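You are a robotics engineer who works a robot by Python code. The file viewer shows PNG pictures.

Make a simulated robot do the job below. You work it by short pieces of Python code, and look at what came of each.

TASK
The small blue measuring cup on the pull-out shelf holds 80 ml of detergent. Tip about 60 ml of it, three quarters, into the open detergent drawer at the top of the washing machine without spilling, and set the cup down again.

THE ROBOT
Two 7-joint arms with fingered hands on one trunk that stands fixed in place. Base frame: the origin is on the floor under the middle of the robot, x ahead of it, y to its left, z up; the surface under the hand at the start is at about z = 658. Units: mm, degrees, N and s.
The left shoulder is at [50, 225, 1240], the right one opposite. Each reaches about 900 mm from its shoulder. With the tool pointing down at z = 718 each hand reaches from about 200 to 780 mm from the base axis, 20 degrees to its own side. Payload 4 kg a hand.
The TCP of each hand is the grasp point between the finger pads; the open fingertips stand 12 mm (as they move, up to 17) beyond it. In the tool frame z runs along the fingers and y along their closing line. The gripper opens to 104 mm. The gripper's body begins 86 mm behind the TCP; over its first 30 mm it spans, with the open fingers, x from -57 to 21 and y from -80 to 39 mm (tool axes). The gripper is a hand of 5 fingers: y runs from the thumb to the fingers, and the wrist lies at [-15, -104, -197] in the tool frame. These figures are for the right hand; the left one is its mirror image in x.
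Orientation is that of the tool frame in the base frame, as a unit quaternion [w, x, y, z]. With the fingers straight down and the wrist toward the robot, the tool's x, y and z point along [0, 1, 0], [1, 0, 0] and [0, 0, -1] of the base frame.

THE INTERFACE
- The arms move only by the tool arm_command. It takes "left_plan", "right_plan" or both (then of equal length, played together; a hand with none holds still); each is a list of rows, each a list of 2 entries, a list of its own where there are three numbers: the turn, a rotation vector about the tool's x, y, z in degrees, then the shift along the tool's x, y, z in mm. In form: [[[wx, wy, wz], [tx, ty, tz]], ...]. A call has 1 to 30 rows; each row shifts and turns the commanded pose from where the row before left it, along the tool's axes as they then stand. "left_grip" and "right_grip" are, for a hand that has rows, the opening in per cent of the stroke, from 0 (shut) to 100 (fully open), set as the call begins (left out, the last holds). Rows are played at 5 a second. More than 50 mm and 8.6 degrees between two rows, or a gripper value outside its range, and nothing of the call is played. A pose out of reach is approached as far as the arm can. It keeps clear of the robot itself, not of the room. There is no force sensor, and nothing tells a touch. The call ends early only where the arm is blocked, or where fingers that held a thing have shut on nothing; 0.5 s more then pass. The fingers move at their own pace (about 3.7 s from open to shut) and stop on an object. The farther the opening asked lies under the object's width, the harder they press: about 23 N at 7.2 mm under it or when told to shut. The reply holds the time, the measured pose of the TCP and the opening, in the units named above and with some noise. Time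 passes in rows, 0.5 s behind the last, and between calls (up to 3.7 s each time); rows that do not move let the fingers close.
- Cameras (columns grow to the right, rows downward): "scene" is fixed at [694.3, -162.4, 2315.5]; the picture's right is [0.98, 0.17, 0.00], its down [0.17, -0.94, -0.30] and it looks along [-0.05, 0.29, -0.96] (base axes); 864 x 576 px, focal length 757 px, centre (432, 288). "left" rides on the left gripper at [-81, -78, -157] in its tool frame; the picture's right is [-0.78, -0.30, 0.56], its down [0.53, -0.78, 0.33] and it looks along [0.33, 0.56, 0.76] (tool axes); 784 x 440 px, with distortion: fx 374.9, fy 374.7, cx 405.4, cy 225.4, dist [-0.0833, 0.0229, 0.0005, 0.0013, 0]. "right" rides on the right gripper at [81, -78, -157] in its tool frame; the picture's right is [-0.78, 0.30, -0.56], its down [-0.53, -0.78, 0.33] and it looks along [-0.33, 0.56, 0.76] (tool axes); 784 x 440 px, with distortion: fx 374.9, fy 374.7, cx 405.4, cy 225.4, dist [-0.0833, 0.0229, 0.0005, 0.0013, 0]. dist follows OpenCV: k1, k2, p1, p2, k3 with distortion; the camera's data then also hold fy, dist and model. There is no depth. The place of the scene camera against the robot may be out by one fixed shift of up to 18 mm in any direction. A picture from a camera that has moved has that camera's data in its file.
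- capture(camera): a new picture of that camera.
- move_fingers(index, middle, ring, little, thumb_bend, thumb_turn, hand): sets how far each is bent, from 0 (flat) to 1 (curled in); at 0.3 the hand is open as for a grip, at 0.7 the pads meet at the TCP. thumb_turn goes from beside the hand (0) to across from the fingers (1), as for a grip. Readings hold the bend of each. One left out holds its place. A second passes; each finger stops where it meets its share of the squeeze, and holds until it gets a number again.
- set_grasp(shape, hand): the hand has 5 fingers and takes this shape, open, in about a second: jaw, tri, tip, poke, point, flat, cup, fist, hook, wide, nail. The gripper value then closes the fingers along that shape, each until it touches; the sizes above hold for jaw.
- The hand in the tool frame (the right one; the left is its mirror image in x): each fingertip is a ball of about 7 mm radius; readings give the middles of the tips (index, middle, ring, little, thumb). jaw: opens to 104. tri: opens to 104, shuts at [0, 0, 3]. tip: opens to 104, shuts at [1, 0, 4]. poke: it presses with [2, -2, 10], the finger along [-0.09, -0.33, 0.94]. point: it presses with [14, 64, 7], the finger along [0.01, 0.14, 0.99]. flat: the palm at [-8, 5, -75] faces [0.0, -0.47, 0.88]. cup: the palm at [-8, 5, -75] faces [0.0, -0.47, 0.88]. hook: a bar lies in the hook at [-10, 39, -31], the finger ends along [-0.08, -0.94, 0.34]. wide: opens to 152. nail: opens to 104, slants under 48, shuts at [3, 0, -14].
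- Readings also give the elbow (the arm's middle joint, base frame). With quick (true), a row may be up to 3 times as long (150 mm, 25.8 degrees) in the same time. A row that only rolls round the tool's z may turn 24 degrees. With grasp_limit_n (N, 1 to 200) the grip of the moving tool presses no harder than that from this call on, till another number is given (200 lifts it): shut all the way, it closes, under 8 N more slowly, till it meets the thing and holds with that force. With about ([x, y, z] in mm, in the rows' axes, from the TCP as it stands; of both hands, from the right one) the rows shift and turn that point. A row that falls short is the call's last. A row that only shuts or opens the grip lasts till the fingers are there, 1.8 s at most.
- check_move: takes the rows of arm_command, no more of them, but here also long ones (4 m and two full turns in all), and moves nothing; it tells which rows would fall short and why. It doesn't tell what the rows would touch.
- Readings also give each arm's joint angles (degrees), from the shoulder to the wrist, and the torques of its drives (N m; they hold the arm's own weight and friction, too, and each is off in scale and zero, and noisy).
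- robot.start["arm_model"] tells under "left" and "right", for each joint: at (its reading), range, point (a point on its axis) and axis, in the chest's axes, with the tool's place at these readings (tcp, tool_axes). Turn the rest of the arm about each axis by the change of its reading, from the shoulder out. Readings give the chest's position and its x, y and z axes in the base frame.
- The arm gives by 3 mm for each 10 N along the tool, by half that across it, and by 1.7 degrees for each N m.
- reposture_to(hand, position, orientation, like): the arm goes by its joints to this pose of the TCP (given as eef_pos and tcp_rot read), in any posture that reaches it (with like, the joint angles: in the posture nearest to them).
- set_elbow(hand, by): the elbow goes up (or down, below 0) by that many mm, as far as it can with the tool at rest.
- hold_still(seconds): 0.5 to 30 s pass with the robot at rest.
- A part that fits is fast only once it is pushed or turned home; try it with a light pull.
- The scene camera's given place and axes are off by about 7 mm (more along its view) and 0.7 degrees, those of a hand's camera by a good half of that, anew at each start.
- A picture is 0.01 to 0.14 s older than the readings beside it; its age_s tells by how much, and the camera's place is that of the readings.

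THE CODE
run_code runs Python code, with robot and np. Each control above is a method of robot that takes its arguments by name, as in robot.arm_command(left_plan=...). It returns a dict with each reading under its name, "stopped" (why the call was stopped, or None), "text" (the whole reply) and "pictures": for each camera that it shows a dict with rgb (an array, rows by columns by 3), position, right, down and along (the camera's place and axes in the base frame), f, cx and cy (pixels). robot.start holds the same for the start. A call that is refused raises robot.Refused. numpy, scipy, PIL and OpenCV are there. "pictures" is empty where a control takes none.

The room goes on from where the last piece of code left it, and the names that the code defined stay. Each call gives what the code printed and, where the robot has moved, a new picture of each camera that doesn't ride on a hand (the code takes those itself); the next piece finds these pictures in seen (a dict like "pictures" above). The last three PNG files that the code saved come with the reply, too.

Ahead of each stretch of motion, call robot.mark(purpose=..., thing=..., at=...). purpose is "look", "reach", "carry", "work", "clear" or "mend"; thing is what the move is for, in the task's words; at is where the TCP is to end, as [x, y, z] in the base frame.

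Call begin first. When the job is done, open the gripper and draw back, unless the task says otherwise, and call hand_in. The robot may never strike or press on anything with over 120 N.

Request:
begin()

```text
The code runs in /workdir/runs/start0.
time_s: 0.0
left_eef_pos: [522.8, 104.2, 1443.5]
left_tcp_rot: [0.0, 0.707, 0.707, 0.0]
left_gripper_width: 103.5
left_shape: jaw
left_bend: [0.3, 0.3, 0.3, 0.3, 0.3, 0.97]
left_fingertips: [[-6.2, 58.0, 1.8], [11.6, 59.2, 4.9], [27.9, 60.7, -0.1], [43.3, 56.3, -19.0], [-0.5, -58.8, 1.8]]
left_joint angles: [139.6, 26.6, -93.7, 77.8, -79.4, 94.3, -128.7]
left_joint torques: [14.8, -1.86, 6.13, -5.59, -0.9, 0.04, -0.09]
left_elbow: [261.8, 365.9, 1485.7]
right_eef_pos: [538.5, -225.5, 1442.6]
right_tcp_rot: [-0.001, 0.707, 0.707, 0.0]
right_gripper_width: 103.5
right_shape: jaw
right_bend: [0.3, 0.3, 0.3, 0.3, 0.3, 0.97]
right_fingertips: [[6.3, 58.6, 3.4], [-10.9, 59.3, 4.2], [-28.6, 59.1, 0.6], [-43.1, 57.3, -18.7], [0.2, -58.9, 1.3]]
right_joint angles: [123.8, 37.4, -69.4, 77.7, 83.3, -107.6, 38.9]
right_joint torques: [14.07, -2.75, 5.29, -0.23, -0.51, 0.64, 0.17]
right_elbow: [283.8, -422.5, 1406.4]
chest position: [-0.7, -0.7, 1240.8]
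chest axes: [[1.0, 0.0, 0.0], [0.0, 1.0, 0.0], [0.0, 0.0, 1.0]]
at 0 s; pictures: scene
```

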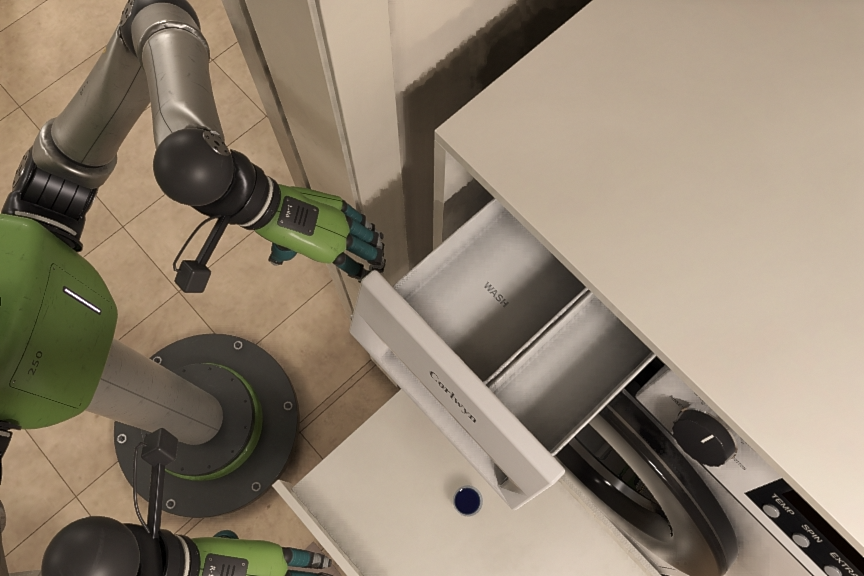

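```python
from PIL import Image
import cv2
print(robot.start.keys())
print(robot.start['arm_model'])
P={}
for c in ['scene','left','right']:
    r=robot.capture(camera=c)
    p=r['pictures'][c]
    P[c]=p
    print(c,{k:v for k,v in p.items() if k!='rgb'})
    Image.fromarray(p['rgb']).save(f'{c}0.png')
```

```text
dict_keys(['stopped', 'text', 'time_s', 'left_eef_pos', 'left_tcp_rot', 'left_gripper_width', 'left_shape', 'left_bend', 'left_fingertips', 'left_joint angles', 'left_joint torques', 'left_elbow', 'right_eef_pos', 'right_tcp_rot', 'right_gripper_width', 'right_shape', 'right_bend', 'right_fingertips', 'right_joint angles', 'right_joint torques', 'right_elbow', 'chest position', 'chest axes', 'pictures', 'arm_model'])
{'left': {'at': [139.63, 26.56, -93.68, 77.81, -79.37, 94.32, -128.67], 'range': [[-66.0, 170.0], [-23.0, 147.0], [-147.0, 147.0], [2.0, 144.0], [-164.0, 164.0], [-115.0, 115.0], [-172.0, 172.0]], 'point': [[50.0, 155.0, 0.0], [50.0, 225.0, 0.0], [110.8, 271.9, 71.6], [259.5, 363.6, 244.5], [317.2, 294.0, 302.5], [418.8, 119.4, 400.3], [451.9, 119.4, 356.3]], 'axis': [[0.0, -1.0, 0.0], [-0.7619, 0.0, 0.6477], [-0.5794, -0.4472, -0.6814], [0.7417, 0.0574, -0.6683], [-0.4527, 0.778, -0.4356], [0.6233, 0.6254, 0.4694], [-0.6017, 0.0002, 0.7987]], 'slides': [False, False, False, False, False, False, False], 'tcp': [523.3, 104.3, 203.0], 'tool_axes': [[-0.0005, 1.0, -0.0006], [1.0, 0.0005, -0.0001], [-0.0001, -0.0006, -1.0]]}, 'right': {'at': [123.82, 37.38, -69.45, 77.69, 83.35, -107.59, 38.91], 'range': [[-66.0, 170.0], [-23.0, 147.0], [-147.0, 147.0], [2.0, 144.0], [-164.0, 164.0], [-115.0, 115.0], [-172.0, 172.0]], 'point': [[50.0, -155.0, 0.0], [50.0, -225.0, 0.0], [119.3, -288.7, 46.4], [286.6, -422.6, 166.9], [341.8, -374.5, 245.7], [434.0, -240.4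, 400.1], [467.1, -240.4, 356.2]], 'axis': [[0.0, -1.0, 0.0], [0.5565, 0.0, -0.8308], [0.6602, -0.607, 0.4423], [-0.6982, -0.279, 0.6593], [0.4112, 0.5976, 0.6883], [0.5012, -0.7789, 0.3769], [0.6015, 0.0005, -0.7989]], 'slides': [False, False, False, False, False, False, False], 'tcp': [538.4, -225.3, 202.9], 'tool_axes': [[0.0007, 1.0, 0.0011], [1.0, -0.0007, -0.0004], [-0.0004, 0.0011, -1.0]]}}
scene {'position': array([ 694.3, -162.4, 2315.5]), 'right': array([0.9846, 0.175 , 0.    ]), 'down': array([ 0.1672, -0.9407, -0.2953]), 'along': array([-0.0517,  0.2907, -0.9554]), 'f': 757.2, 'cx': 432.0, 'cy': 288.0, 'age_s': 0.092}
left {'position': array([ 445.9,   22. , 1599.5]), 'right': array([-0.2958, -0.7771, -0.5555]), 'down': array([-0.7771,  0.534 , -0.3332]), 'along': array([ 0.5555,  0.3331, -0.7619]), 'f': 374.9, 'cx': 405.4, 'cy': 225.4, 'fy': 374.7, 'dist': array([-0.0833,  0.0229,  0.0005,  0.0013,  0.    ]), 'model': 'radial', 'age_s': 0.045}
right {'position': array([ 460.5, -143.9, 1599.5]), 'right': array([ 0.2952, -0.7771,  0.5558]), 'down': array([-0.7774, -0.5335, -0.3331]), 'along': array([ 0.5554, -0.3337, -0.7617]), 'f': 374.9, 'cx': 405.4, 'cy': 225.4, 'fy': 374.7, 'dist': array([-0.0833,  0.0229,  0.0005,  0.0013,  0.    ]), 'model': 'radial', 'age_s': 0.041}
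at 0 s; pictures: scene0.png, left0.png, right0.png
```

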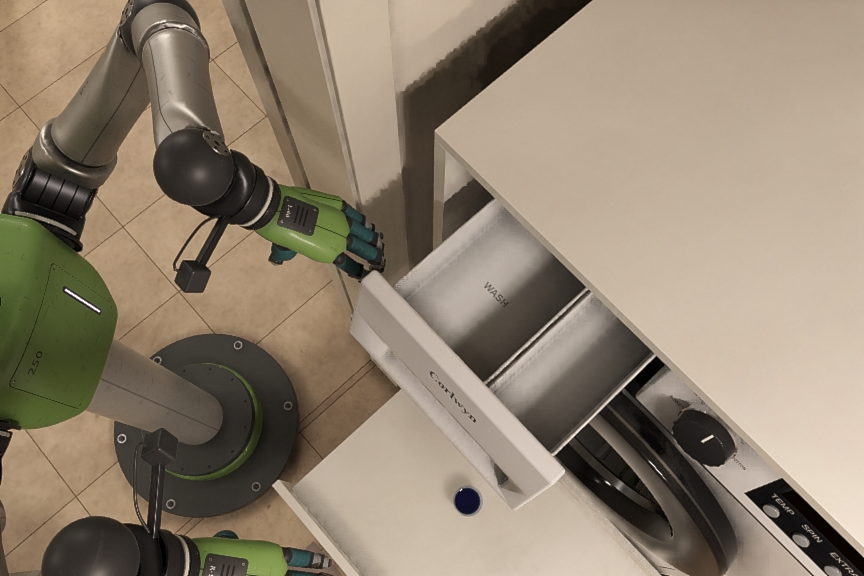

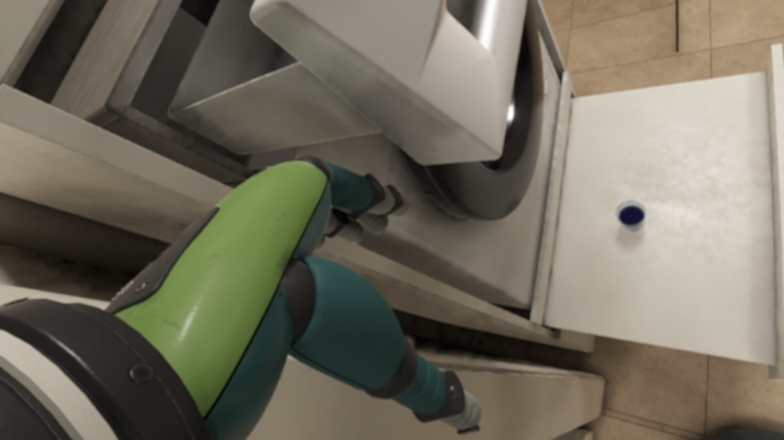

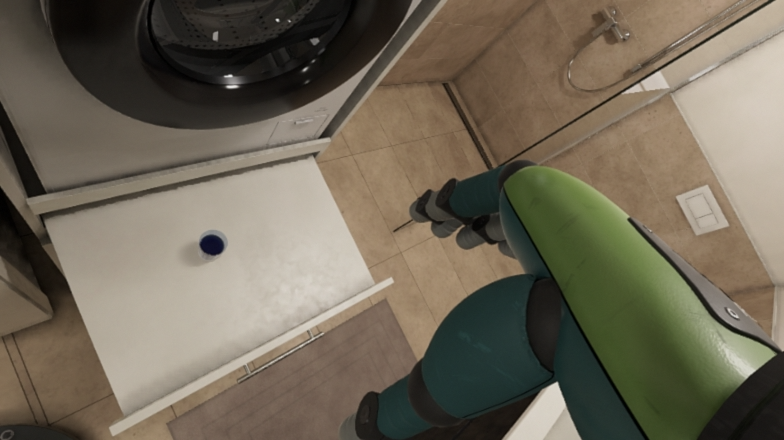

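```python
from scipy.spatial.transform import Rotation as Rot
np.set_printoptions(precision=2,suppress=True,linewidth=160)
def ray(p,u,v):
    if 'dist' in p:
        K=np.array([[p['f'],0,p['cx']],[0,p['fy'],p['cy']],[0,0,1]])
        x,y=cv2.undistortPoints(np.array([[[u,v]]],float),K,np.array(p['dist'],float))[0,0]
    else:
        x=(u-p['cx'])/p['f'];y=(v-p['cy'])/p['f']
    d=np.array(p['along'])+x*np.array(p['right'])+y*np.array(p['down'])
    return np.array(p['position'],float),d/np.linalg.norm(d)
def proj(p,X):
    X=np.atleast_2d(np.array(X,float))-np.array(p['position'])
    c=np.stack([X@p['right'],X@p['down'],X@p['along']],1)
    if 'dist' in p:
        K=np.array([[p['f'],0,p['cx']],[0,p['fy'],p['cy']],[0,0,1]])
        return cv2.projectPoints(c,np.zeros(3),np.zeros(3),K,np.array(p['dist'],float))[0][:,0]
    return np.stack([p['cx']+p['f']*c[:,0]/c[:,2],p['cy']+p['f']*c[:,1]/c[:,2]],1)
def tri(obs):
    A=np.zeros((3,3));b=np.zeros(3);R=[]
    for p,u,v in obs:
        o,d=ray(p,u,v);M=np.eye(3)-np.outer(d,d);A+=M;b+=M@o;R.append((o,M))
    X=np.linalg.solve(A,b)
    return X,[float(np.linalg.norm(M@(X-o)).round(1)) for o,M in R]
def atz(p,u,v,z):
    o,d=ray(p,u,v);return o+d*(z-o[2])/d[2]
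def crop(p,box,s,name,gamma=1.0):
    im=p['rgb'] if isinstance(p,dict) else p
    x0,y0,x1,y1=box
    c=im[y0:y1,x0:x1]
    c=(255*(c/255.)**gamma).astype(np.uint8)
    Image.fromarray(c).resize((int((x1-x0)*s),int((y1-y0)*s)),Image.BICUBIC).save(name)
print(tri([(P['scene'],467,501),(P['left'],631,215),(P['right'],212,244)]))
crop(P['scene'],(437,470,497,530),12,'a.png')
crop(P['left'],(601,185,661,245),12,'b.png')
crop(P['right'],(182,214,242,274),12,'c.png')
```

```text
(array([ 756.28, -106.8 ,  729.54]), [3.4, 3.1, 4.9])
at 0 s; pictures: a.png, b.png, c.png
```

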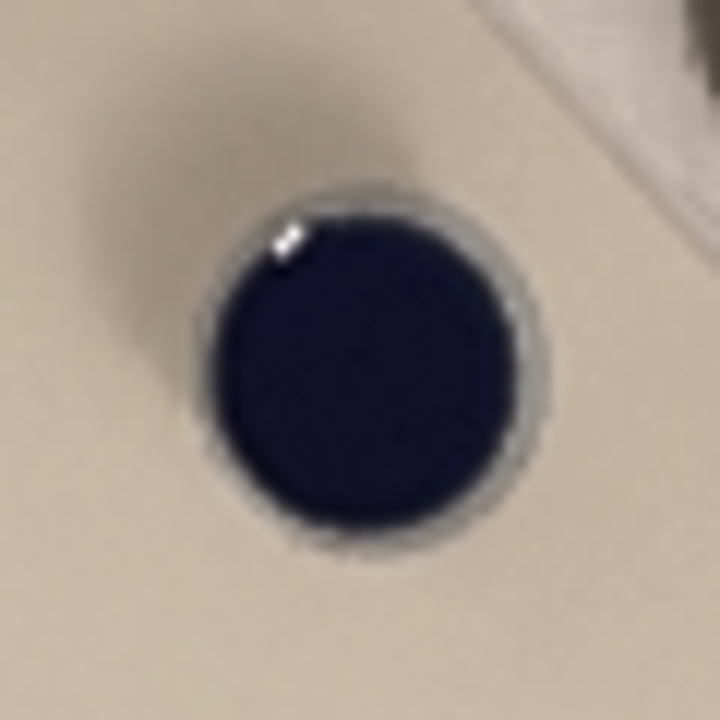

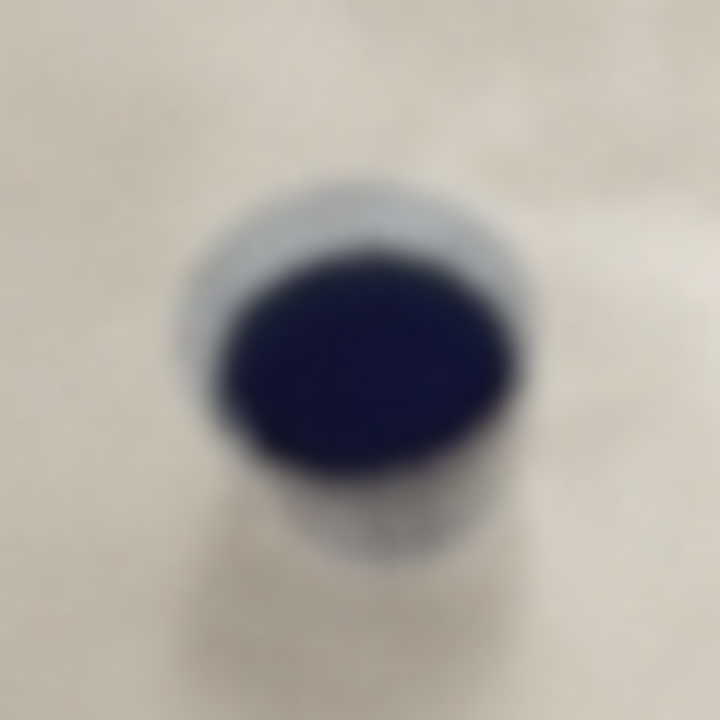

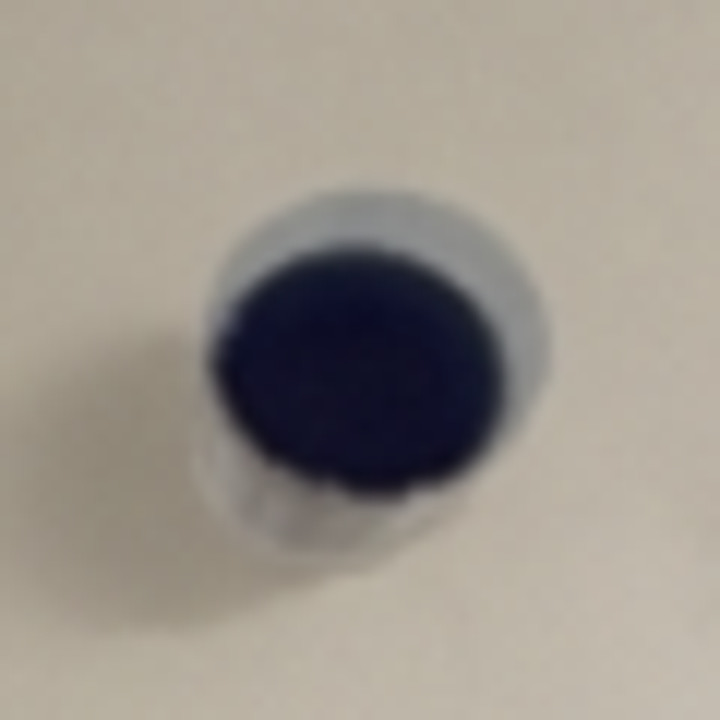

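```python
crop(P['scene'],(330,170,690,530),3,'a.png',0.8)
crop(P['left'],(0,0,784,440),1.8,'b.png',0.7)
crop(P['right'],(0,0,784,440),1.8,'c.png',0.7)
```

```text
at 0 s; pictures: a.png, b.png, c.png
```

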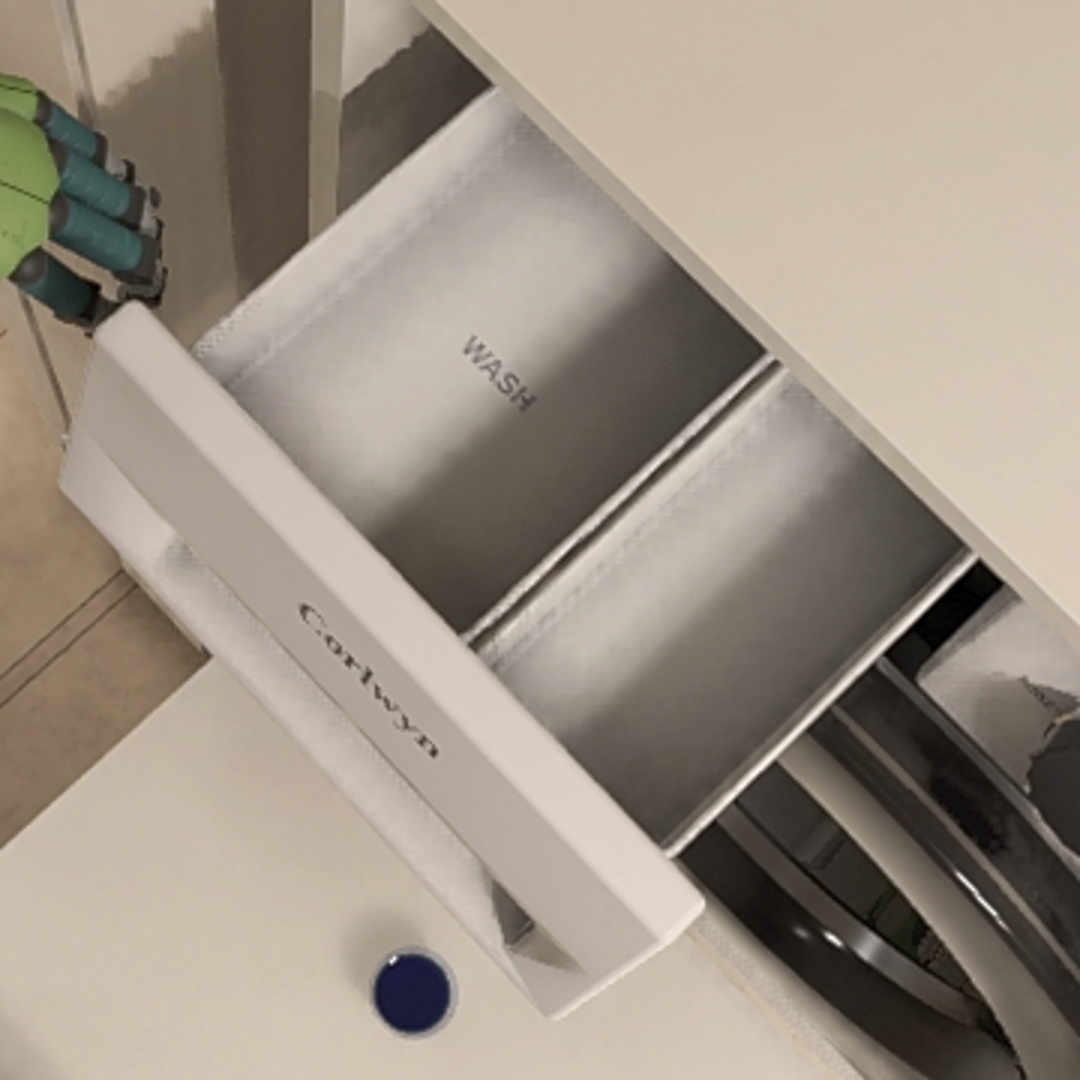

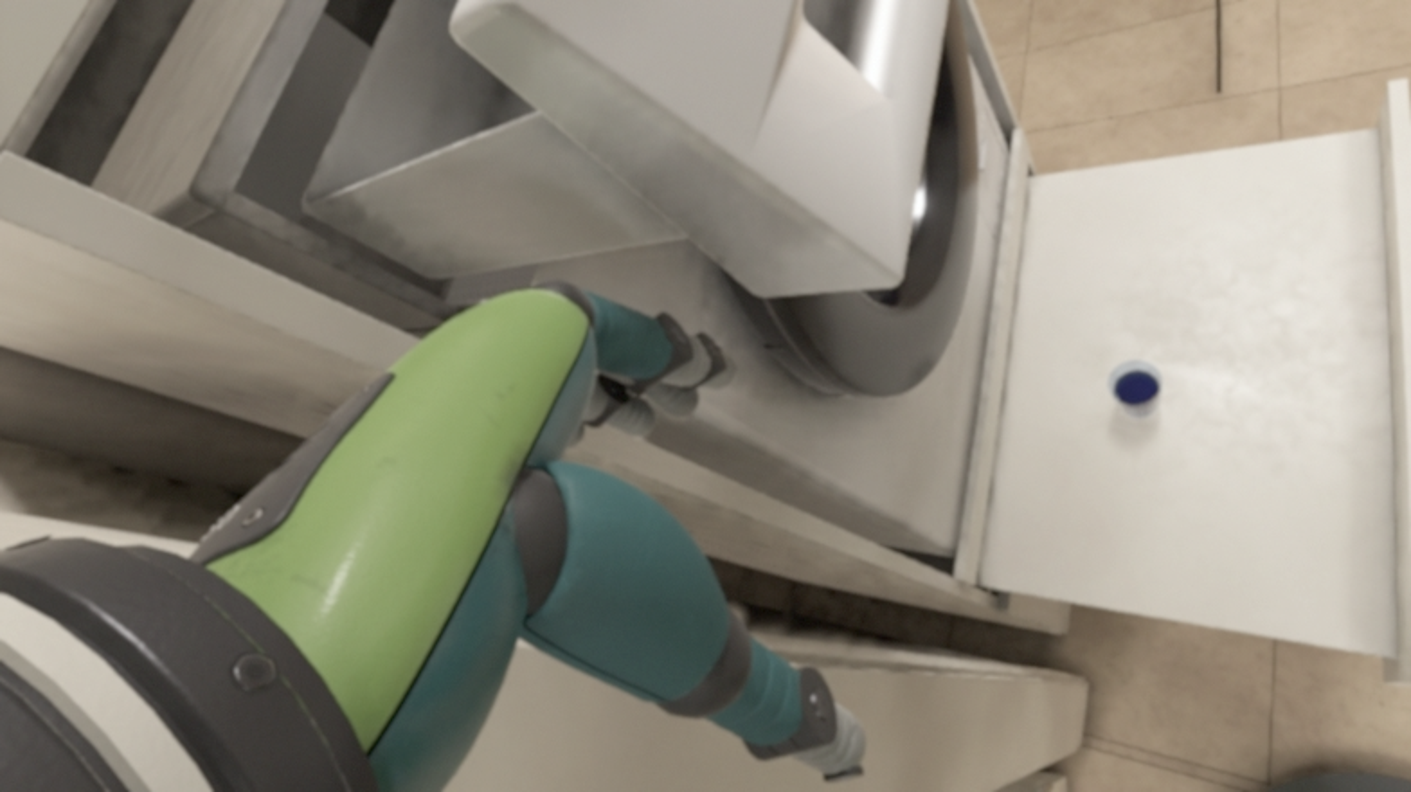

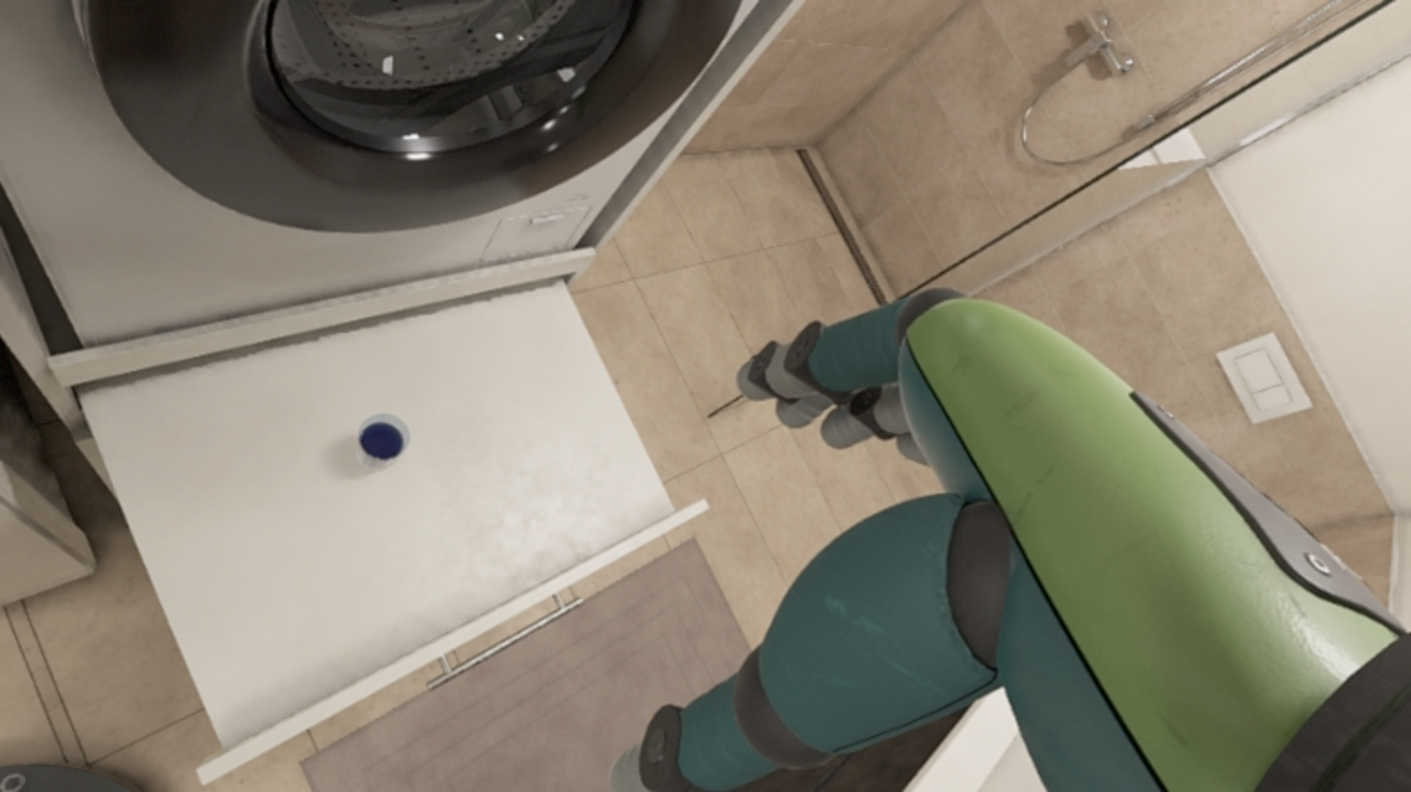

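```python
S,L,R=P['scene'],P['left'],P['right']
sc=lambda x,y:(S,330+x/3-0.5,170+y/3-0.5)
lc=lambda x,y:(L,x/1.8-0.5,y/1.8-0.5)
rc=lambda x,y:(R,x/1.8-0.5,y/1.8-0.5)
print('shelf front L',tri([(S,273,485),rc(206,782)]),tri([(S,279,480),rc(197,769)]))
print('shelf front R',tri([lc(1388,82),rc(702,500)]),tri([lc(1407,80),rc(708,510)]))
print('shelf back R',tri([lc(1030,177),rc(563,280)]))
print('shelf back L',tri([lc(980,587),rc(80,395)]))
print('shelf fr R surf',tri([lc(1378,130),rc(675,511)]))
print('shelf fr L surf',tri([lc(1385,657),rc(222,748)]))
print('plinth L',tri([lc(955,575),rc(48,358)]), 'R',tri([lc(1018,128),rc(594,249)]))
print('drawer top-left back',tri([sc(137,300),lc(453,35)]))
print('drawer bottom-left front',tri([sc(60,485),lc(900,285)]))
print('top corner', tri([(S,435,131),lc(5,150)]))
for z in (658,680,700):
    print(z,[atz(*rc(*q),z) for q in [(80,395),(563,280),(675,511),(222,748)]])
    print(z,[atz(*lc(*q),z) for q in [(980,587),(1030,177),(1378,130),(1385,657)]])
    print(atz(S,291,487,z),atz(S,400,389,z))
```

```text
shelf front L (array([ 371.06, -147.46,  762.64]), [1.1, 1.1]) (array([ 375.87, -134.9 ,  739.83]), [1.8, 1.8])
shelf front R (array([ 914.7 , -529.91,  743.22]), [5.6, 5.6]) (array([ 914.48, -554.04,  724.4 ]), [5.0, 5.0])
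shelf back R (array([1136.92, -184.31,  700.66]), [1.7, 1.7])
shelf back L (array([640.96, 179.18, 704.42]), [1.9, 1.9])
shelf fr R surf (array([ 906.47, -523.66,  673.28]), [3.3, 3.3])
shelf fr L surf (array([ 402.33, -140.55,  687.63]), [7.3, 7.3])
plinth L (array([633.92, 174.55, 831.85]), [4.7, 4.7]) R (array([1139.55, -192.78,  804.88]), [1.9, 1.9])
drawer top-left back (array([ 591.77,   73.11, 1557.64]), [4.6, 4.6])
drawer bottom-left front (array([ 560.28,   30.94, 1445.47]), [1.7, 1.7])
top corner (array([ 640.22,  204.71, 1611.07]), [17.5, 17.5])
658 [array([648.25, 195.54, 658.  ]), array([1166.86, -186.34,  658.  ]), array([ 910.12, -529.8 ,  658.  ]), array([ 393.  , -141.76,  658.  ])]
658 [array([653.16, 187.64, 658.  ]), array([1171.91, -194.19,  658.  ]), array([ 917.81, -533.03,  658.  ]), array([ 408.34, -144.42,  658.  ])]
[ 387.67 -144.93  658.  ] [575.99 100.57 658.  ]
680 [array([643.87, 187.61, 680.  ]), array([1150.35, -185.35,  680.  ]), array([ 899.61, -520.78,  680.  ]), array([ 394.58, -141.81,  680.  ])]
680 [array([648.31, 183.77, 680.  ]), array([1154.95, -189.13,  680.  ]), array([ 906.78, -520.06,  680.  ]), array([ 409.22, -140.54,  680.  ])]
[ 391.74 -145.16  680.  ] [577.56  97.08 680.  ]
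700 [array([639.88, 180.4 , 700.  ]), array([1135.35, -184.45,  700.  ]), array([ 890.06, -512.59,  700.  ]), array([ 396.01, -141.85,  700.  ])]
700 [array([643.91, 180.25, 700.  ]), array([1139.52, -184.54,  700.  ]), array([ 896.76, -508.27,  700.  ]), array([ 410.02, -137.  ,  700.  ])]
[ 395.44 -145.37  700.  ] [578.99  93.91 700.  ]
at 0 s; pictures: none, as the robot has not moved
```

```python
from PIL import ImageDraw
def Rq(q): return Rot.from_quat([q[1],q[2],q[3],q[0]]).as_matrix()
st=robot.start
def overlay(p,pts,box,s,name,gamma=0.8,lines=()):
    x0,y0,x1,y1=box
    c=(255*(p['rgb'][y0:y1,x0:x1]/255.)**gamma).astype(np.uint8)
    im=Image.fromarray(c).resize((int((x1-x0)*s),int((y1-y0)*s)),Image.BICUBIC)
    d=ImageDraw.Draw(im)
    f=lambda uv:((uv[0]+0.5-x0)*s,(uv[1]+0.5-y0)*s)
    if len(pts):
        for uv in proj(p,pts):
            x,y=f(uv);d.ellipse([x-3,y-3,x+3,y+3],outline=(255,0,0))
    for ln in lines:
        d.line([f(uv) for uv in proj(p,ln)],fill=(255,0,0),width=1)
    im.save(name)
pts=[[0,0,0],[0,0,40],[418.8,119.4,1640.3],[434,-240.4,1640.1],L['position'],R['position']]
tips={}
for h in ('left','right'):
    T=np.array(st[h+'_fingertips'])@Rq(st[h+'_tcp_rot']).T+np.array(st[h+'_eef_pos'])
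    tips[h]=T;pts+=list(T)
overlay(S,pts,(0,100,480,576),2.5,'a.png')
overlay(L,tips['left'],(280,120,560,440),3,'b.png')
overlay(R,tips['right'],(280,120,560,440),3,'c.png')
```

```text
at 0 s; pictures: a.png, b.png, c.png
```

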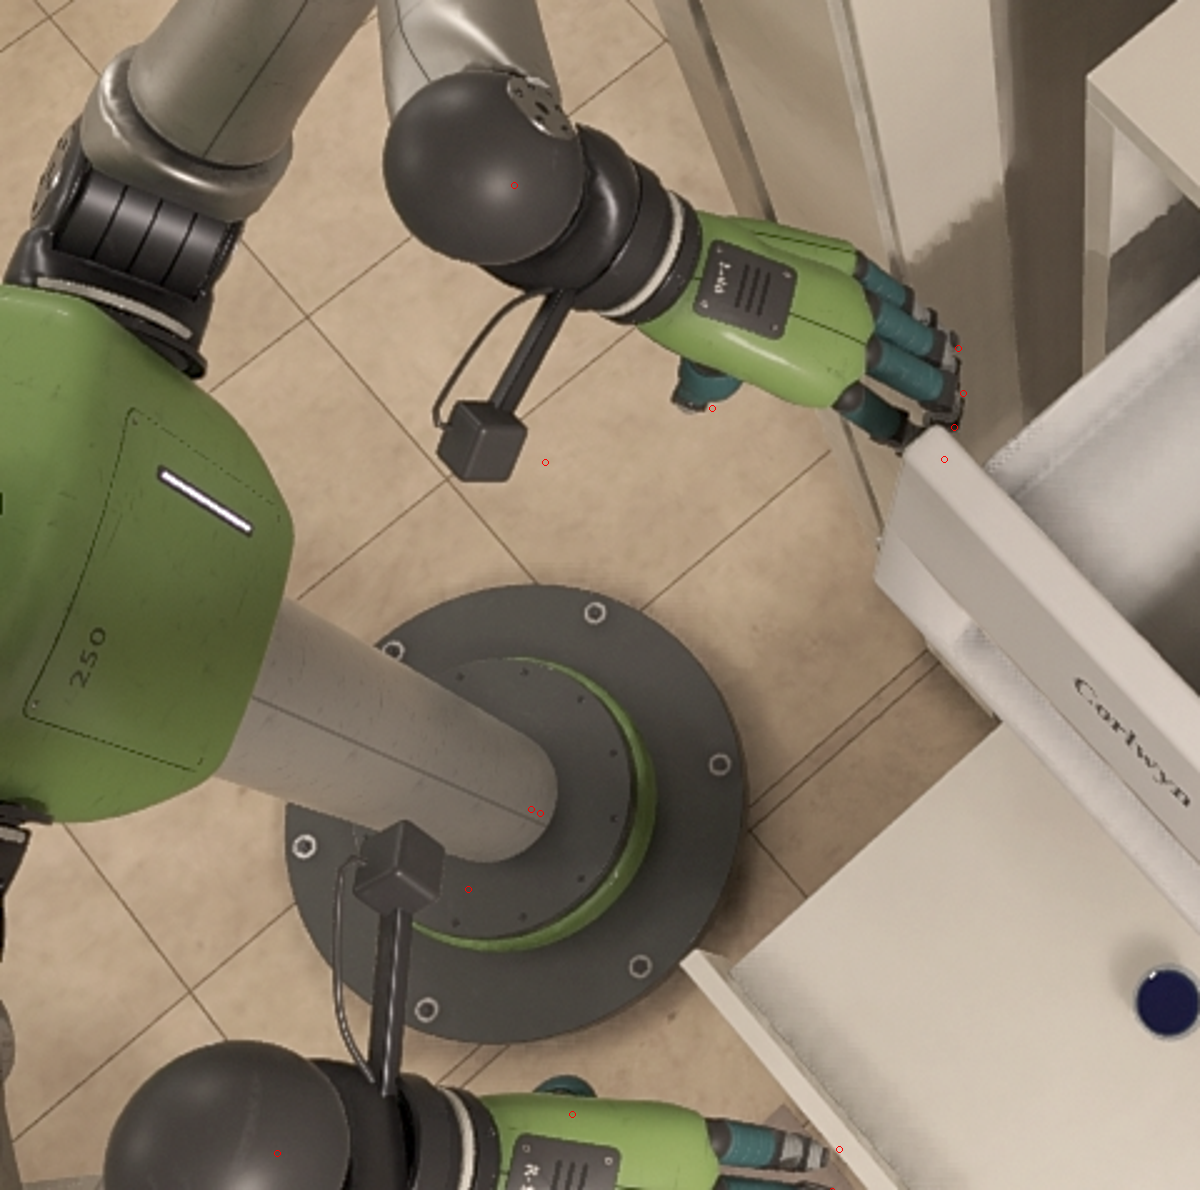

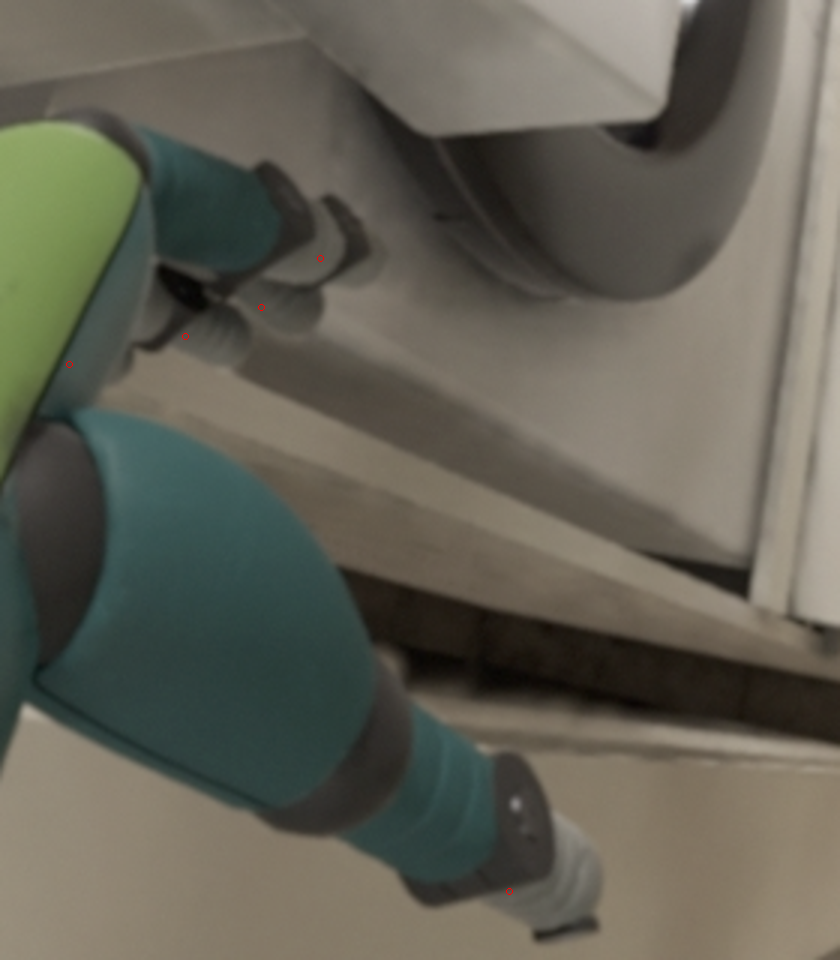

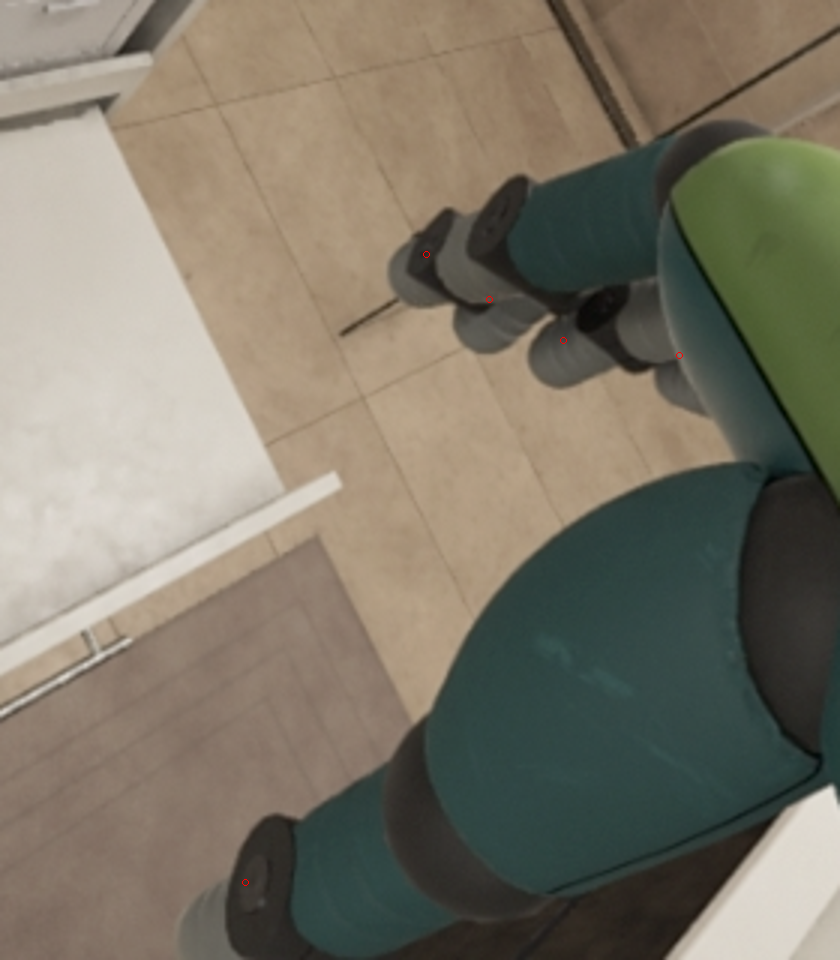

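```python
from scipy.optimize import least_squares
def adj(p,d):
    # d: 3 shift + 3 turn (deg), in the camera's own axes
    Rm=np.stack([p['right'],p['down'],p['along']],1)
    U,_,Vt=np.linalg.svd(Rm);Rm=U@Vt
    R2=Rm@Rot.from_rotvec(np.radians(d[3:6])).as_matrix()
    q=dict(p);q['position']=np.array(p['position'])+Rm@d[:3]
    q['right'],q['down'],q['along']=R2.T
    return q
views={'S':('s',S),'L':('l',L),'R':('r',R)}
s3=lambda x,y:('S',330+x/3-0.5,170+y/3-0.5)
s25=lambda x,y:('S',x/2.5-0.5,100+y/2.5-0.5)
l18=lambda x,y:('L',x/1.8-0.5,y/1.8-0.5)
r18=lambda x,y:('R',x/1.8-0.5,y/1.8-0.5)
l3=lambda x,y:('L',280+x/3-0.5,120+y/3-0.5)
r3=lambda x,y:('R',280+x/3-0.5,120+y/3-0.5)
feat={
 'sfL':[('S',272,485),r18(206,782)],'sfL2':[('S',278,479.5),r18(197,769)],
 'sfR':[l18(1388,82),r18(702,500)],'sfR2':[l18(1407,80),r18(708,510)],
 'ssR':[l18(1378,130),r18(675,511)],
 'plL':[l18(955,575),r18(48,358)],'plR':[l18(1018,128),r18(594,249)],
 'dtl':[s3(137,300),l18(453,35)],'dbl':[s3(60,485),l18(900,285)],
 'liq':[('S',437+365/12-.5,470+372/12-.5),('L',601+370/12-.5,185+362/12-.5),('R',182+360/12-.5,214+368/12-.5)],
}
known=[([0,0,25],s25(513,805),1.5),([418.8,119.4,1640.3],s25(485,168),3),([434,-240.4,1640.1],s25(232,1150),4),
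 (tips['right'][0],s25(815,1155),3),
 (tips['left'][0],l3(356,256),3),(tips['left'][1],l3(295,306),3),(tips['left'][2],l3(221,337),3),
 (tips['right'][0],r3(418,275),3),(tips['right'][1],r3(484,322),3),(tips['right'][2],r3(558,357),3)]
def BA(feat,known,extra=None,verbose=True):
    names=list(feat)
    X0=[tri([(views[v][1],a,b) for v,a,b in feat[n]])[0] for n in names]
    def unpack(x):
        D={'s':x[0:6],'l':x[6:12],'r':x[12:18]}
        nv=len(views);E=x[18:18+6*nv].reshape(-1,6)
        C={v:adj(p,D[k]+e) for (v,(k,p)),e in zip(views.items(),E)}
        return D,C,dict(zip(names,x[18+6*nv:].reshape(-1,3))),E
    def res(x):
        D,C,X,E=unpack(x);r=[]
        r+=list(D['s']/[10,10,14,.5,.5,.5])+list(D['l']/[3,3,4,.35,.35,.35])+list(D['r']/[3,3,4,.35,.35,.35])
        r+=list((E/[.5,.5,.5,.06,.06,.06]).ravel())
        for n in names:
            for v,a,b in feat[n]: r+=list((proj(C[v],X[n])[0]-[a,b])/1.0)
        for Xk,(v,a,b),s in known: r+=list((proj(C[v],Xk)[0]-[a,b])/s)
        if extra: r+=list(extra(X,C))
        return np.array(r)
    sol=least_squares(res,np.concatenate([np.zeros(18+6*len(views)),np.ravel(X0)]),loss='soft_l1',f_scale=2)
    D,C,X,E=unpack(sol.x)
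    if verbose:
        print('cost',sol.cost,D)
        for n in names: print(n,X[n],[(v,(proj(C[v],X[n])[0]-[a,b]).round(1).tolist()) for v,a,b in feat[n]])
    return D,C,X
D,C,X=BA(feat,known)
D2,C2,X2=BA(feat,known,extra=lambda X,C:[(X['ssR'][2]-665)/5])
```

```text
cost 6.86872083758616 {'s': array([ 3.09,  2.21, 12.35, -0.05,  0.36, -0.38]), 'l': array([-5.26,  0.09, -3.02, -0.1 , -0.21,  0.15]), 'r': array([ 0.19, -3.07,  2.82,  0.2 ,  0.37,  0.15])}
sfL [ 375.83 -147.66  705.36] [('S', [-0.1, 0.3]), ('R', [-0.2, -0.1])]
sfL2 [ 381.35 -134.03  685.08] [('S', [-0.0, 0.0]), ('R', [-0.0, -0.0])]
sfR [ 951.35 -559.42  687.77] [('L', [0.3, 0.4]), ('R', [0.3, -0.6])]
sfR2 [ 951.09 -585.33  667.37] [('L', [0.2, 0.2]), ('R', [0.2, -0.4])]
ssR [ 941.57 -552.29  613.94] [('L', [-0.2, -0.3]), ('R', [-0.2, 0.4])]
plL [653.46 195.74 773.15] [('L', [0.3, 0.4]), ('R', [0.2, -0.4])]
plR [1188.88 -199.37  757.39] [('L', [-0.4, -0.5]), ('R', [-0.3, 0.5])]
dtl [ 600.49   74.9  1559.31] [('S', [0.0, 0.2]), ('L', [-0.1, 0.0])]
dbl [ 570.22   33.96 1436.21] [('S', [0.1, -0.3]), ('L', [0.1, -0.0])]
liq [ 772.45 -104.93  699.42] [('S', [-0.1, -0.3]), ('L', [-0.3, -0.1]), ('R', [0.4, 0.4])]
cost 7.688188509708369 {'s': array([ 2.82,  2.14, 13.41, -0.05,  0.34, -0.37]), 'l': array([-5.54,  0.45, -3.4 ,  0.04, -0.14,  0.07]), 'r': array([ 0.48, -2.65,  4.06,  0.32,  0.32,  0.15])}
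sfL [ 379.82 -147.47  729.07] [('S', [-0.1, 0.2]), ('R', [-0.1, -0.1])]
sfL2 [ 385.14 -134.11  708.67] [('S', [0.0, -0.0]), ('R', [0.0, 0.0])]
sfR [ 936.22 -543.59  719.11] [('L', [0.3, 0.4]), ('R', [0.3, -0.6])]
sfR2 [ 935.39 -568.01  700.56] [('L', [0.2, 0.2]), ('R', [0.2, -0.3])]
ssR [ 918.83 -527.89  664.16] [('L', [0.0, -0.6]), ('R', [-0.8, 0.1])]
plL [651.61 191.28 785.07] [('L', [0.3, 0.4]), ('R', [0.2, -0.4])]
plR [1171.7  -196.49  779.56] [('L', [-0.3, -0.4]), ('R', [-0.3, 0.4])]
dtl [ 600.03   74.89 1559.8 ] [('S', [0.0, 0.0]), ('L', [-0.0, 0.0])]
dbl [ 569.81   33.71 1437.11] [('S', [0.1, -0.2]), ('L', [0.1, -0.0])]
liq [ 770.51 -105.24  709.49] [('S', [-0.3, -0.3]), ('L', [-0.7, 0.0]), ('R', [0.7, 0.5])]
at 0 s; pictures: none, as the robot has not moved
```

```python
C=C2
def plane(p,a,b):
    o,d1=ray(p,*a);o,d2=ray(p,*b);n=np.cross(d1,d2);return o,n/np.linalg.norm(n)
def hit(p,a,pl):
    o,d=ray(p,*a);return o+d*((pl[0]-o)@pl[1])/(d@pl[1])
pl=plane(C['S'],s3(193,350)[1:],s3(495,88)[1:])
print('left wall top',hit(C['L'],l18(305,205)[1:],pl),hit(C['L'],l18(537,113)[1:],pl))
a=atz(C['S'],*s3(137,300)[1:],1558);b=atz(C['S'],*s3(706,903)[1:],1558)
eu=(b-a)/np.linalg.norm(b-a);ev=np.cross([0,0,1],eu);print(a,b,eu,np.degrees(np.arctan2(eu[1],eu[0])))
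O=np.array([a[0],a[1],0])
M=np.stack([eu,ev,[0,0,1]],1)
tom=lambda X:(np.array(X)-O)@M
frm=lambda m:np.array(m)@M.T+O
print('left wall top',tom(hit(C['L'],l18(305,205)[1:],pl)),tom(hit(C['L'],l18(537,113)[1:],pl)))
wl=tom(hit(C['L'],l18(537,113)[1:],pl))
plw=(frm(wl),eu)
print('left wall bottom',tom(hit(C['L'],l18(688,238)[1:],plw)),tom(hit(C['L'],l18(430,279)[1:],plw)), 'top',tom(hit(C['L'],l18(305,205)[1:],plw)))
pl0=(frm([0,0,0]),eu)
print('panel side',[tom(hit(C['L'],l18(*q)[1:],pl0)) for q in [(453,35),(760,297),(900,285),(500,2)]])
zt=wl[2]
for n,q in dict(lw0=(193,350),lw1=(495,88),div0=(462,637),div1=(768,355),div0b=(478,650),div1b=(782,368),rw0=(672,855),rw1=(975,557)).items(): print(n,tom(atz(C['S'],*s3(*q)[1:],zt)),atz(C['S'],*s3(*q)[1:],zt))
for z in (1590,1610,1630):
    print(z,[tom(atz(C['S'],*q,z)) for q in [(435,131),(864,530),(592,0)]], tom(atz(C['L'],*l18(0,148)[1:],z)),tom(atz(C['L'],*l18(85,0)[1:],z)))
for n in X2: print(n,tom(X2[n]))
print('shoulder',tom([50,-225,1240]),'lcam',tom(L['position']),'lwrist',tom([419,119,1640]),tom(tips['left']))
```

```text
left wall top [ 729.83  219.74 1522.06] [ 628.97   85.65 1522.01]
[ 599.79   75.48 1558.  ] [ 819.27  -90.46 1558.  ] [ 0.8 -0.6  0. ] -37.09209775931245
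left wall top [  16.73  193.49 1522.06] [  17.15   25.71 1522.01]
left wall bottom [  17.15   24.48 1452.98] [  17.15  203.55 1452.22] top [  17.15  194.75 1521.74]
panel side [array([   0.  ,   -1.12, 1560.07]), array([   0.  ,   -1.27, 1437.64]), array([   0.  ,  -52.46, 1439.36]), array([  -0.  ,  -19.47, 1561.06])]
lw0 [  17.19    8.6  1522.01] [ 618.69   71.97 1522.01]
lw1 [  16.8   159.85 1522.01] [ 709.6   192.86 1522.01]
div0 [ 157.71    8.05 1522.01] [ 730.44  -13.21 1522.01]
div1 [ 158.2   160.02 1522.01] [ 822.49  107.71 1522.01]
div0b [ 164.72    9.   1522.01] [ 736.61  -16.68 1522.01]
div1b [ 165.01  160.22 1522.01] [ 828.04  103.77 1522.01]
rw0 [ 259.05    9.07 1522.01] [ 811.89  -73.52 1522.01]
rw1 [ 258.83  160.26 1522.01] [ 902.91   47.21 1522.01]
1590 [array([ -63.47,  142.17, 1590.  ]), array([ 491.55,  155.7 , 1590.  ]), array([ -65.67,  382.55, 1590.  ])] [-252.13 -817.66 1590.  ] [-347.27 -733.2  1590.  ]
1610 [array([ -55.53,  134.55, 1610.  ]), array([ 483.9,  147.7, 1610. ]), array([ -57.67,  368.17, 1610.  ])] [ -41.62   88.46 1610.  ] [ -10.83   61.13 1610.  ]
1630 [array([ -47.58,  126.92, 1630.  ]), array([ 476.26,  139.69, 1630.  ]), array([ -49.66,  353.79, 1630.  ])] [ 168.9   994.59 1630.  ] [ 325.6   855.47 1630.  ]
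sfL [ -41.   -310.51  729.07]
sfL2 [ -44.81 -296.64  708.67]
sfR [ 641.72 -290.91  719.11]
sfR2 [ 655.79 -310.89  700.56]
ssR [ 618.39 -288.88  664.16]
plL [-28.51 123.62 785.07]
plR [620.22 127.98 779.56]
dtl [   0.55   -0.33 1559.8 ]
dbl [   1.28  -51.4  1437.11]
liq [245.17 -41.19 709.49]
shoulder [-257.33 -571.26 1240.  ] lcam [ -90.5  -135.47 1599.5 ] lwrist [-170.46  -74.32 1640.  ] [[ -28.73    6.51 1441.7 ]
 [ -38.51   21.43 1438.6 ]
 [ -47.14   35.34 1443.6 ]
 [ -59.94   44.97 1462.5 ]
 [-125.33  -59.39 1441.7 ]]
at 0 s; pictures: none, as the robot has not moved
```

```python
from scipy.spatial.transform import Slerp
def Rhp(h,p):
    h,p=np.radians([h,p])
    z=np.array([np.cos(h)*np.cos(p),np.sin(h)*np.cos(p),-np.sin(p)]);y=np.array([np.sin(h),-np.cos(h),0])
    return np.stack([np.cross(y,z),y,z],1)
def rows_from(cur,poses):
    p0,R0=cur;rows=[]
    for p1,R1 in poses:
        rows.append([np.degrees(Rot.from_matrix(R0.T@R1).as_rotvec()).tolist(),(R0.T@(np.array(p1)-p0)).tolist()])
        p0,R0=np.array(p1,float),R1
    return rows
def interp(a,b,n,ease=True):
    sl=Slerp([0,1],Rot.from_matrix([a[1],b[1]]));t=np.arange(1,n+1)/n
    if ease: t=0.35*t+0.65*(1-np.cos(np.pi*t))/2
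    t=np.clip(t,0,1)
    return [(np.array(a[0])*(1-s)+np.array(b[0])*s,sl(s).as_matrix()) for s in t]
def rowmax(rows): return max(np.linalg.norm(r[0]) for r in rows),max(np.linalg.norm(r[1]) for r in rows)
def fk(q,hand='right'):
    m=st['arm_model'][hand];Rm=np.eye(3);t=np.zeros(3);pts=[]
    for qi,a,pt,ax in zip(q,m['at'],m['point'],m['axis']):
        pt=np.array(pt);ax=np.array(ax)/np.linalg.norm(ax)
        pts.append(Rm@pt+t+[0,0,1240])
        Ri=Rot.from_rotvec(ax*np.radians(qi-a)).as_matrix()
        t=t+Rm@(pt-Ri@pt);Rm=Rm@Ri
    return Rm@np.array(m['tcp'])+t+[0,0,1240],Rm@np.array(m['tool_axes']).T,np.array(pts)
SH=np.array([50,-225,1240.]);W=np.array([-14.9,-104.3,-197.2])
wd=lambda p,Rm: np.linalg.norm(p+Rm@W-SH)
cur={'right':(np.array([538.4,-225.3,1442.9]),Rhp(90,90)),'left':(np.array([523.2,104.3,1443.]),Rhp(90,90))}
G=np.array([766,-105,705.])
for p in (30,35,40,47):
    Rg=Rhp(45,p)
    for off in (0,10):
        g=G-Rg@[0,off,4]
        pre=(g-100*Rg[:,2],Rg)
        poses=interp(cur['right'],pre,20)+interp(pre,(g,Rg),6)
        r=robot.check_move(right_plan=rows_from(cur['right'],poses))
        print(p,off,round(wd(g,Rg),1),r['text'])
```

```text
30 0 684.3 right hand would fall short: row 25, 26 (row 25: joint 7 at its end (1 is at the shoulder); short by 11.0 mm and 0.0 degrees; no clear posture reaches the last pose from here)
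right fingertips at the last pose, as now bent (base frame): [[808.0, -144.0, 711.0], [804.0, -150.0, 696.0], [795.0, -158.0, 683.0], [777.0, -174.0, 679.0], [723.0, -64.0, 706.0]]
30 10 679.7 right hand would fall short: row 25, 26 (row 25: joint 7 at its end (1 is at the shoulder); short by 6.0 mm and 0.0 degrees; another posture of the arm reaches the last pose)
right fingertips at the last pose, as now bent (base frame): [[801.0, -137.0, 711.0], [797.0, -143.0, 696.0], [788.0, -151.0, 683.0], [770.0, -167.0, 679.0], [716.0, -57.0, 706.0]]
35 0 679.4 right hand would fall short: row 26 (row 26: joint 7 at its end (1 is at the shoulder); short by 4.0 mm and 0.0 degrees; another posture of the arm reaches the last pose)
right fingertips at the last pose, as now bent (base frame): [[808.0, -143.0, 710.0], [803.0, -150.0, 696.0], [793.0, -159.0, 684.0], [775.0, -175.0, 683.0], [723.0, -63.0, 706.0]]
35 10 674.8 every row is in reach
right fingertips at the last pose, as now bent (base frame): [[801.0, -137.0, 710.0], [796.0, -144.0, 696.0], [786.0, -153.0, 684.0], [768.0, -168.0, 683.0], [716.0, -57.0, 706.0]]
40 0 676.2 every row is in reach
right fingertips at the last pose, as now bent (base frame): [[809.0, -143.0, 710.0], [803.0, -151.0, 697.0], [793.0, -161.0, 686.0], [774.0, -177.0, 687.0], [723.0, -64.0, 706.0]]
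40 10 671.6 every row is in reach
right fingertips at the last pose, as now bent (base frame): [[802.0, -136.0, 710.0], [796.0, -144.0, 697.0], [786.0, -154.0, 686.0], [767.0, -169.0, 687.0], [716.0, -56.0, 707.0]]
47 0 674.7 every row is in reach
right fingertips at the last pose, as now bent (base frame): [[809.0, -143.0, 710.0], [802.0, -152.0, 697.0], [791.0, -162.0, 689.0], [772.0, -178.0, 692.0], [723.0, -63.0, 707.0]]
47 10 670.1 every row is in reach
right fingertips at the last pose, as now bent (base frame): [[802.0, -136.0, 710.0], [795.0, -145.0, 697.0], [784.0, -155.0, 689.0], [766.0, -171.0, 692.0], [716.0, -56.0, 707.0]]
at 0 s; pictures: scene
```

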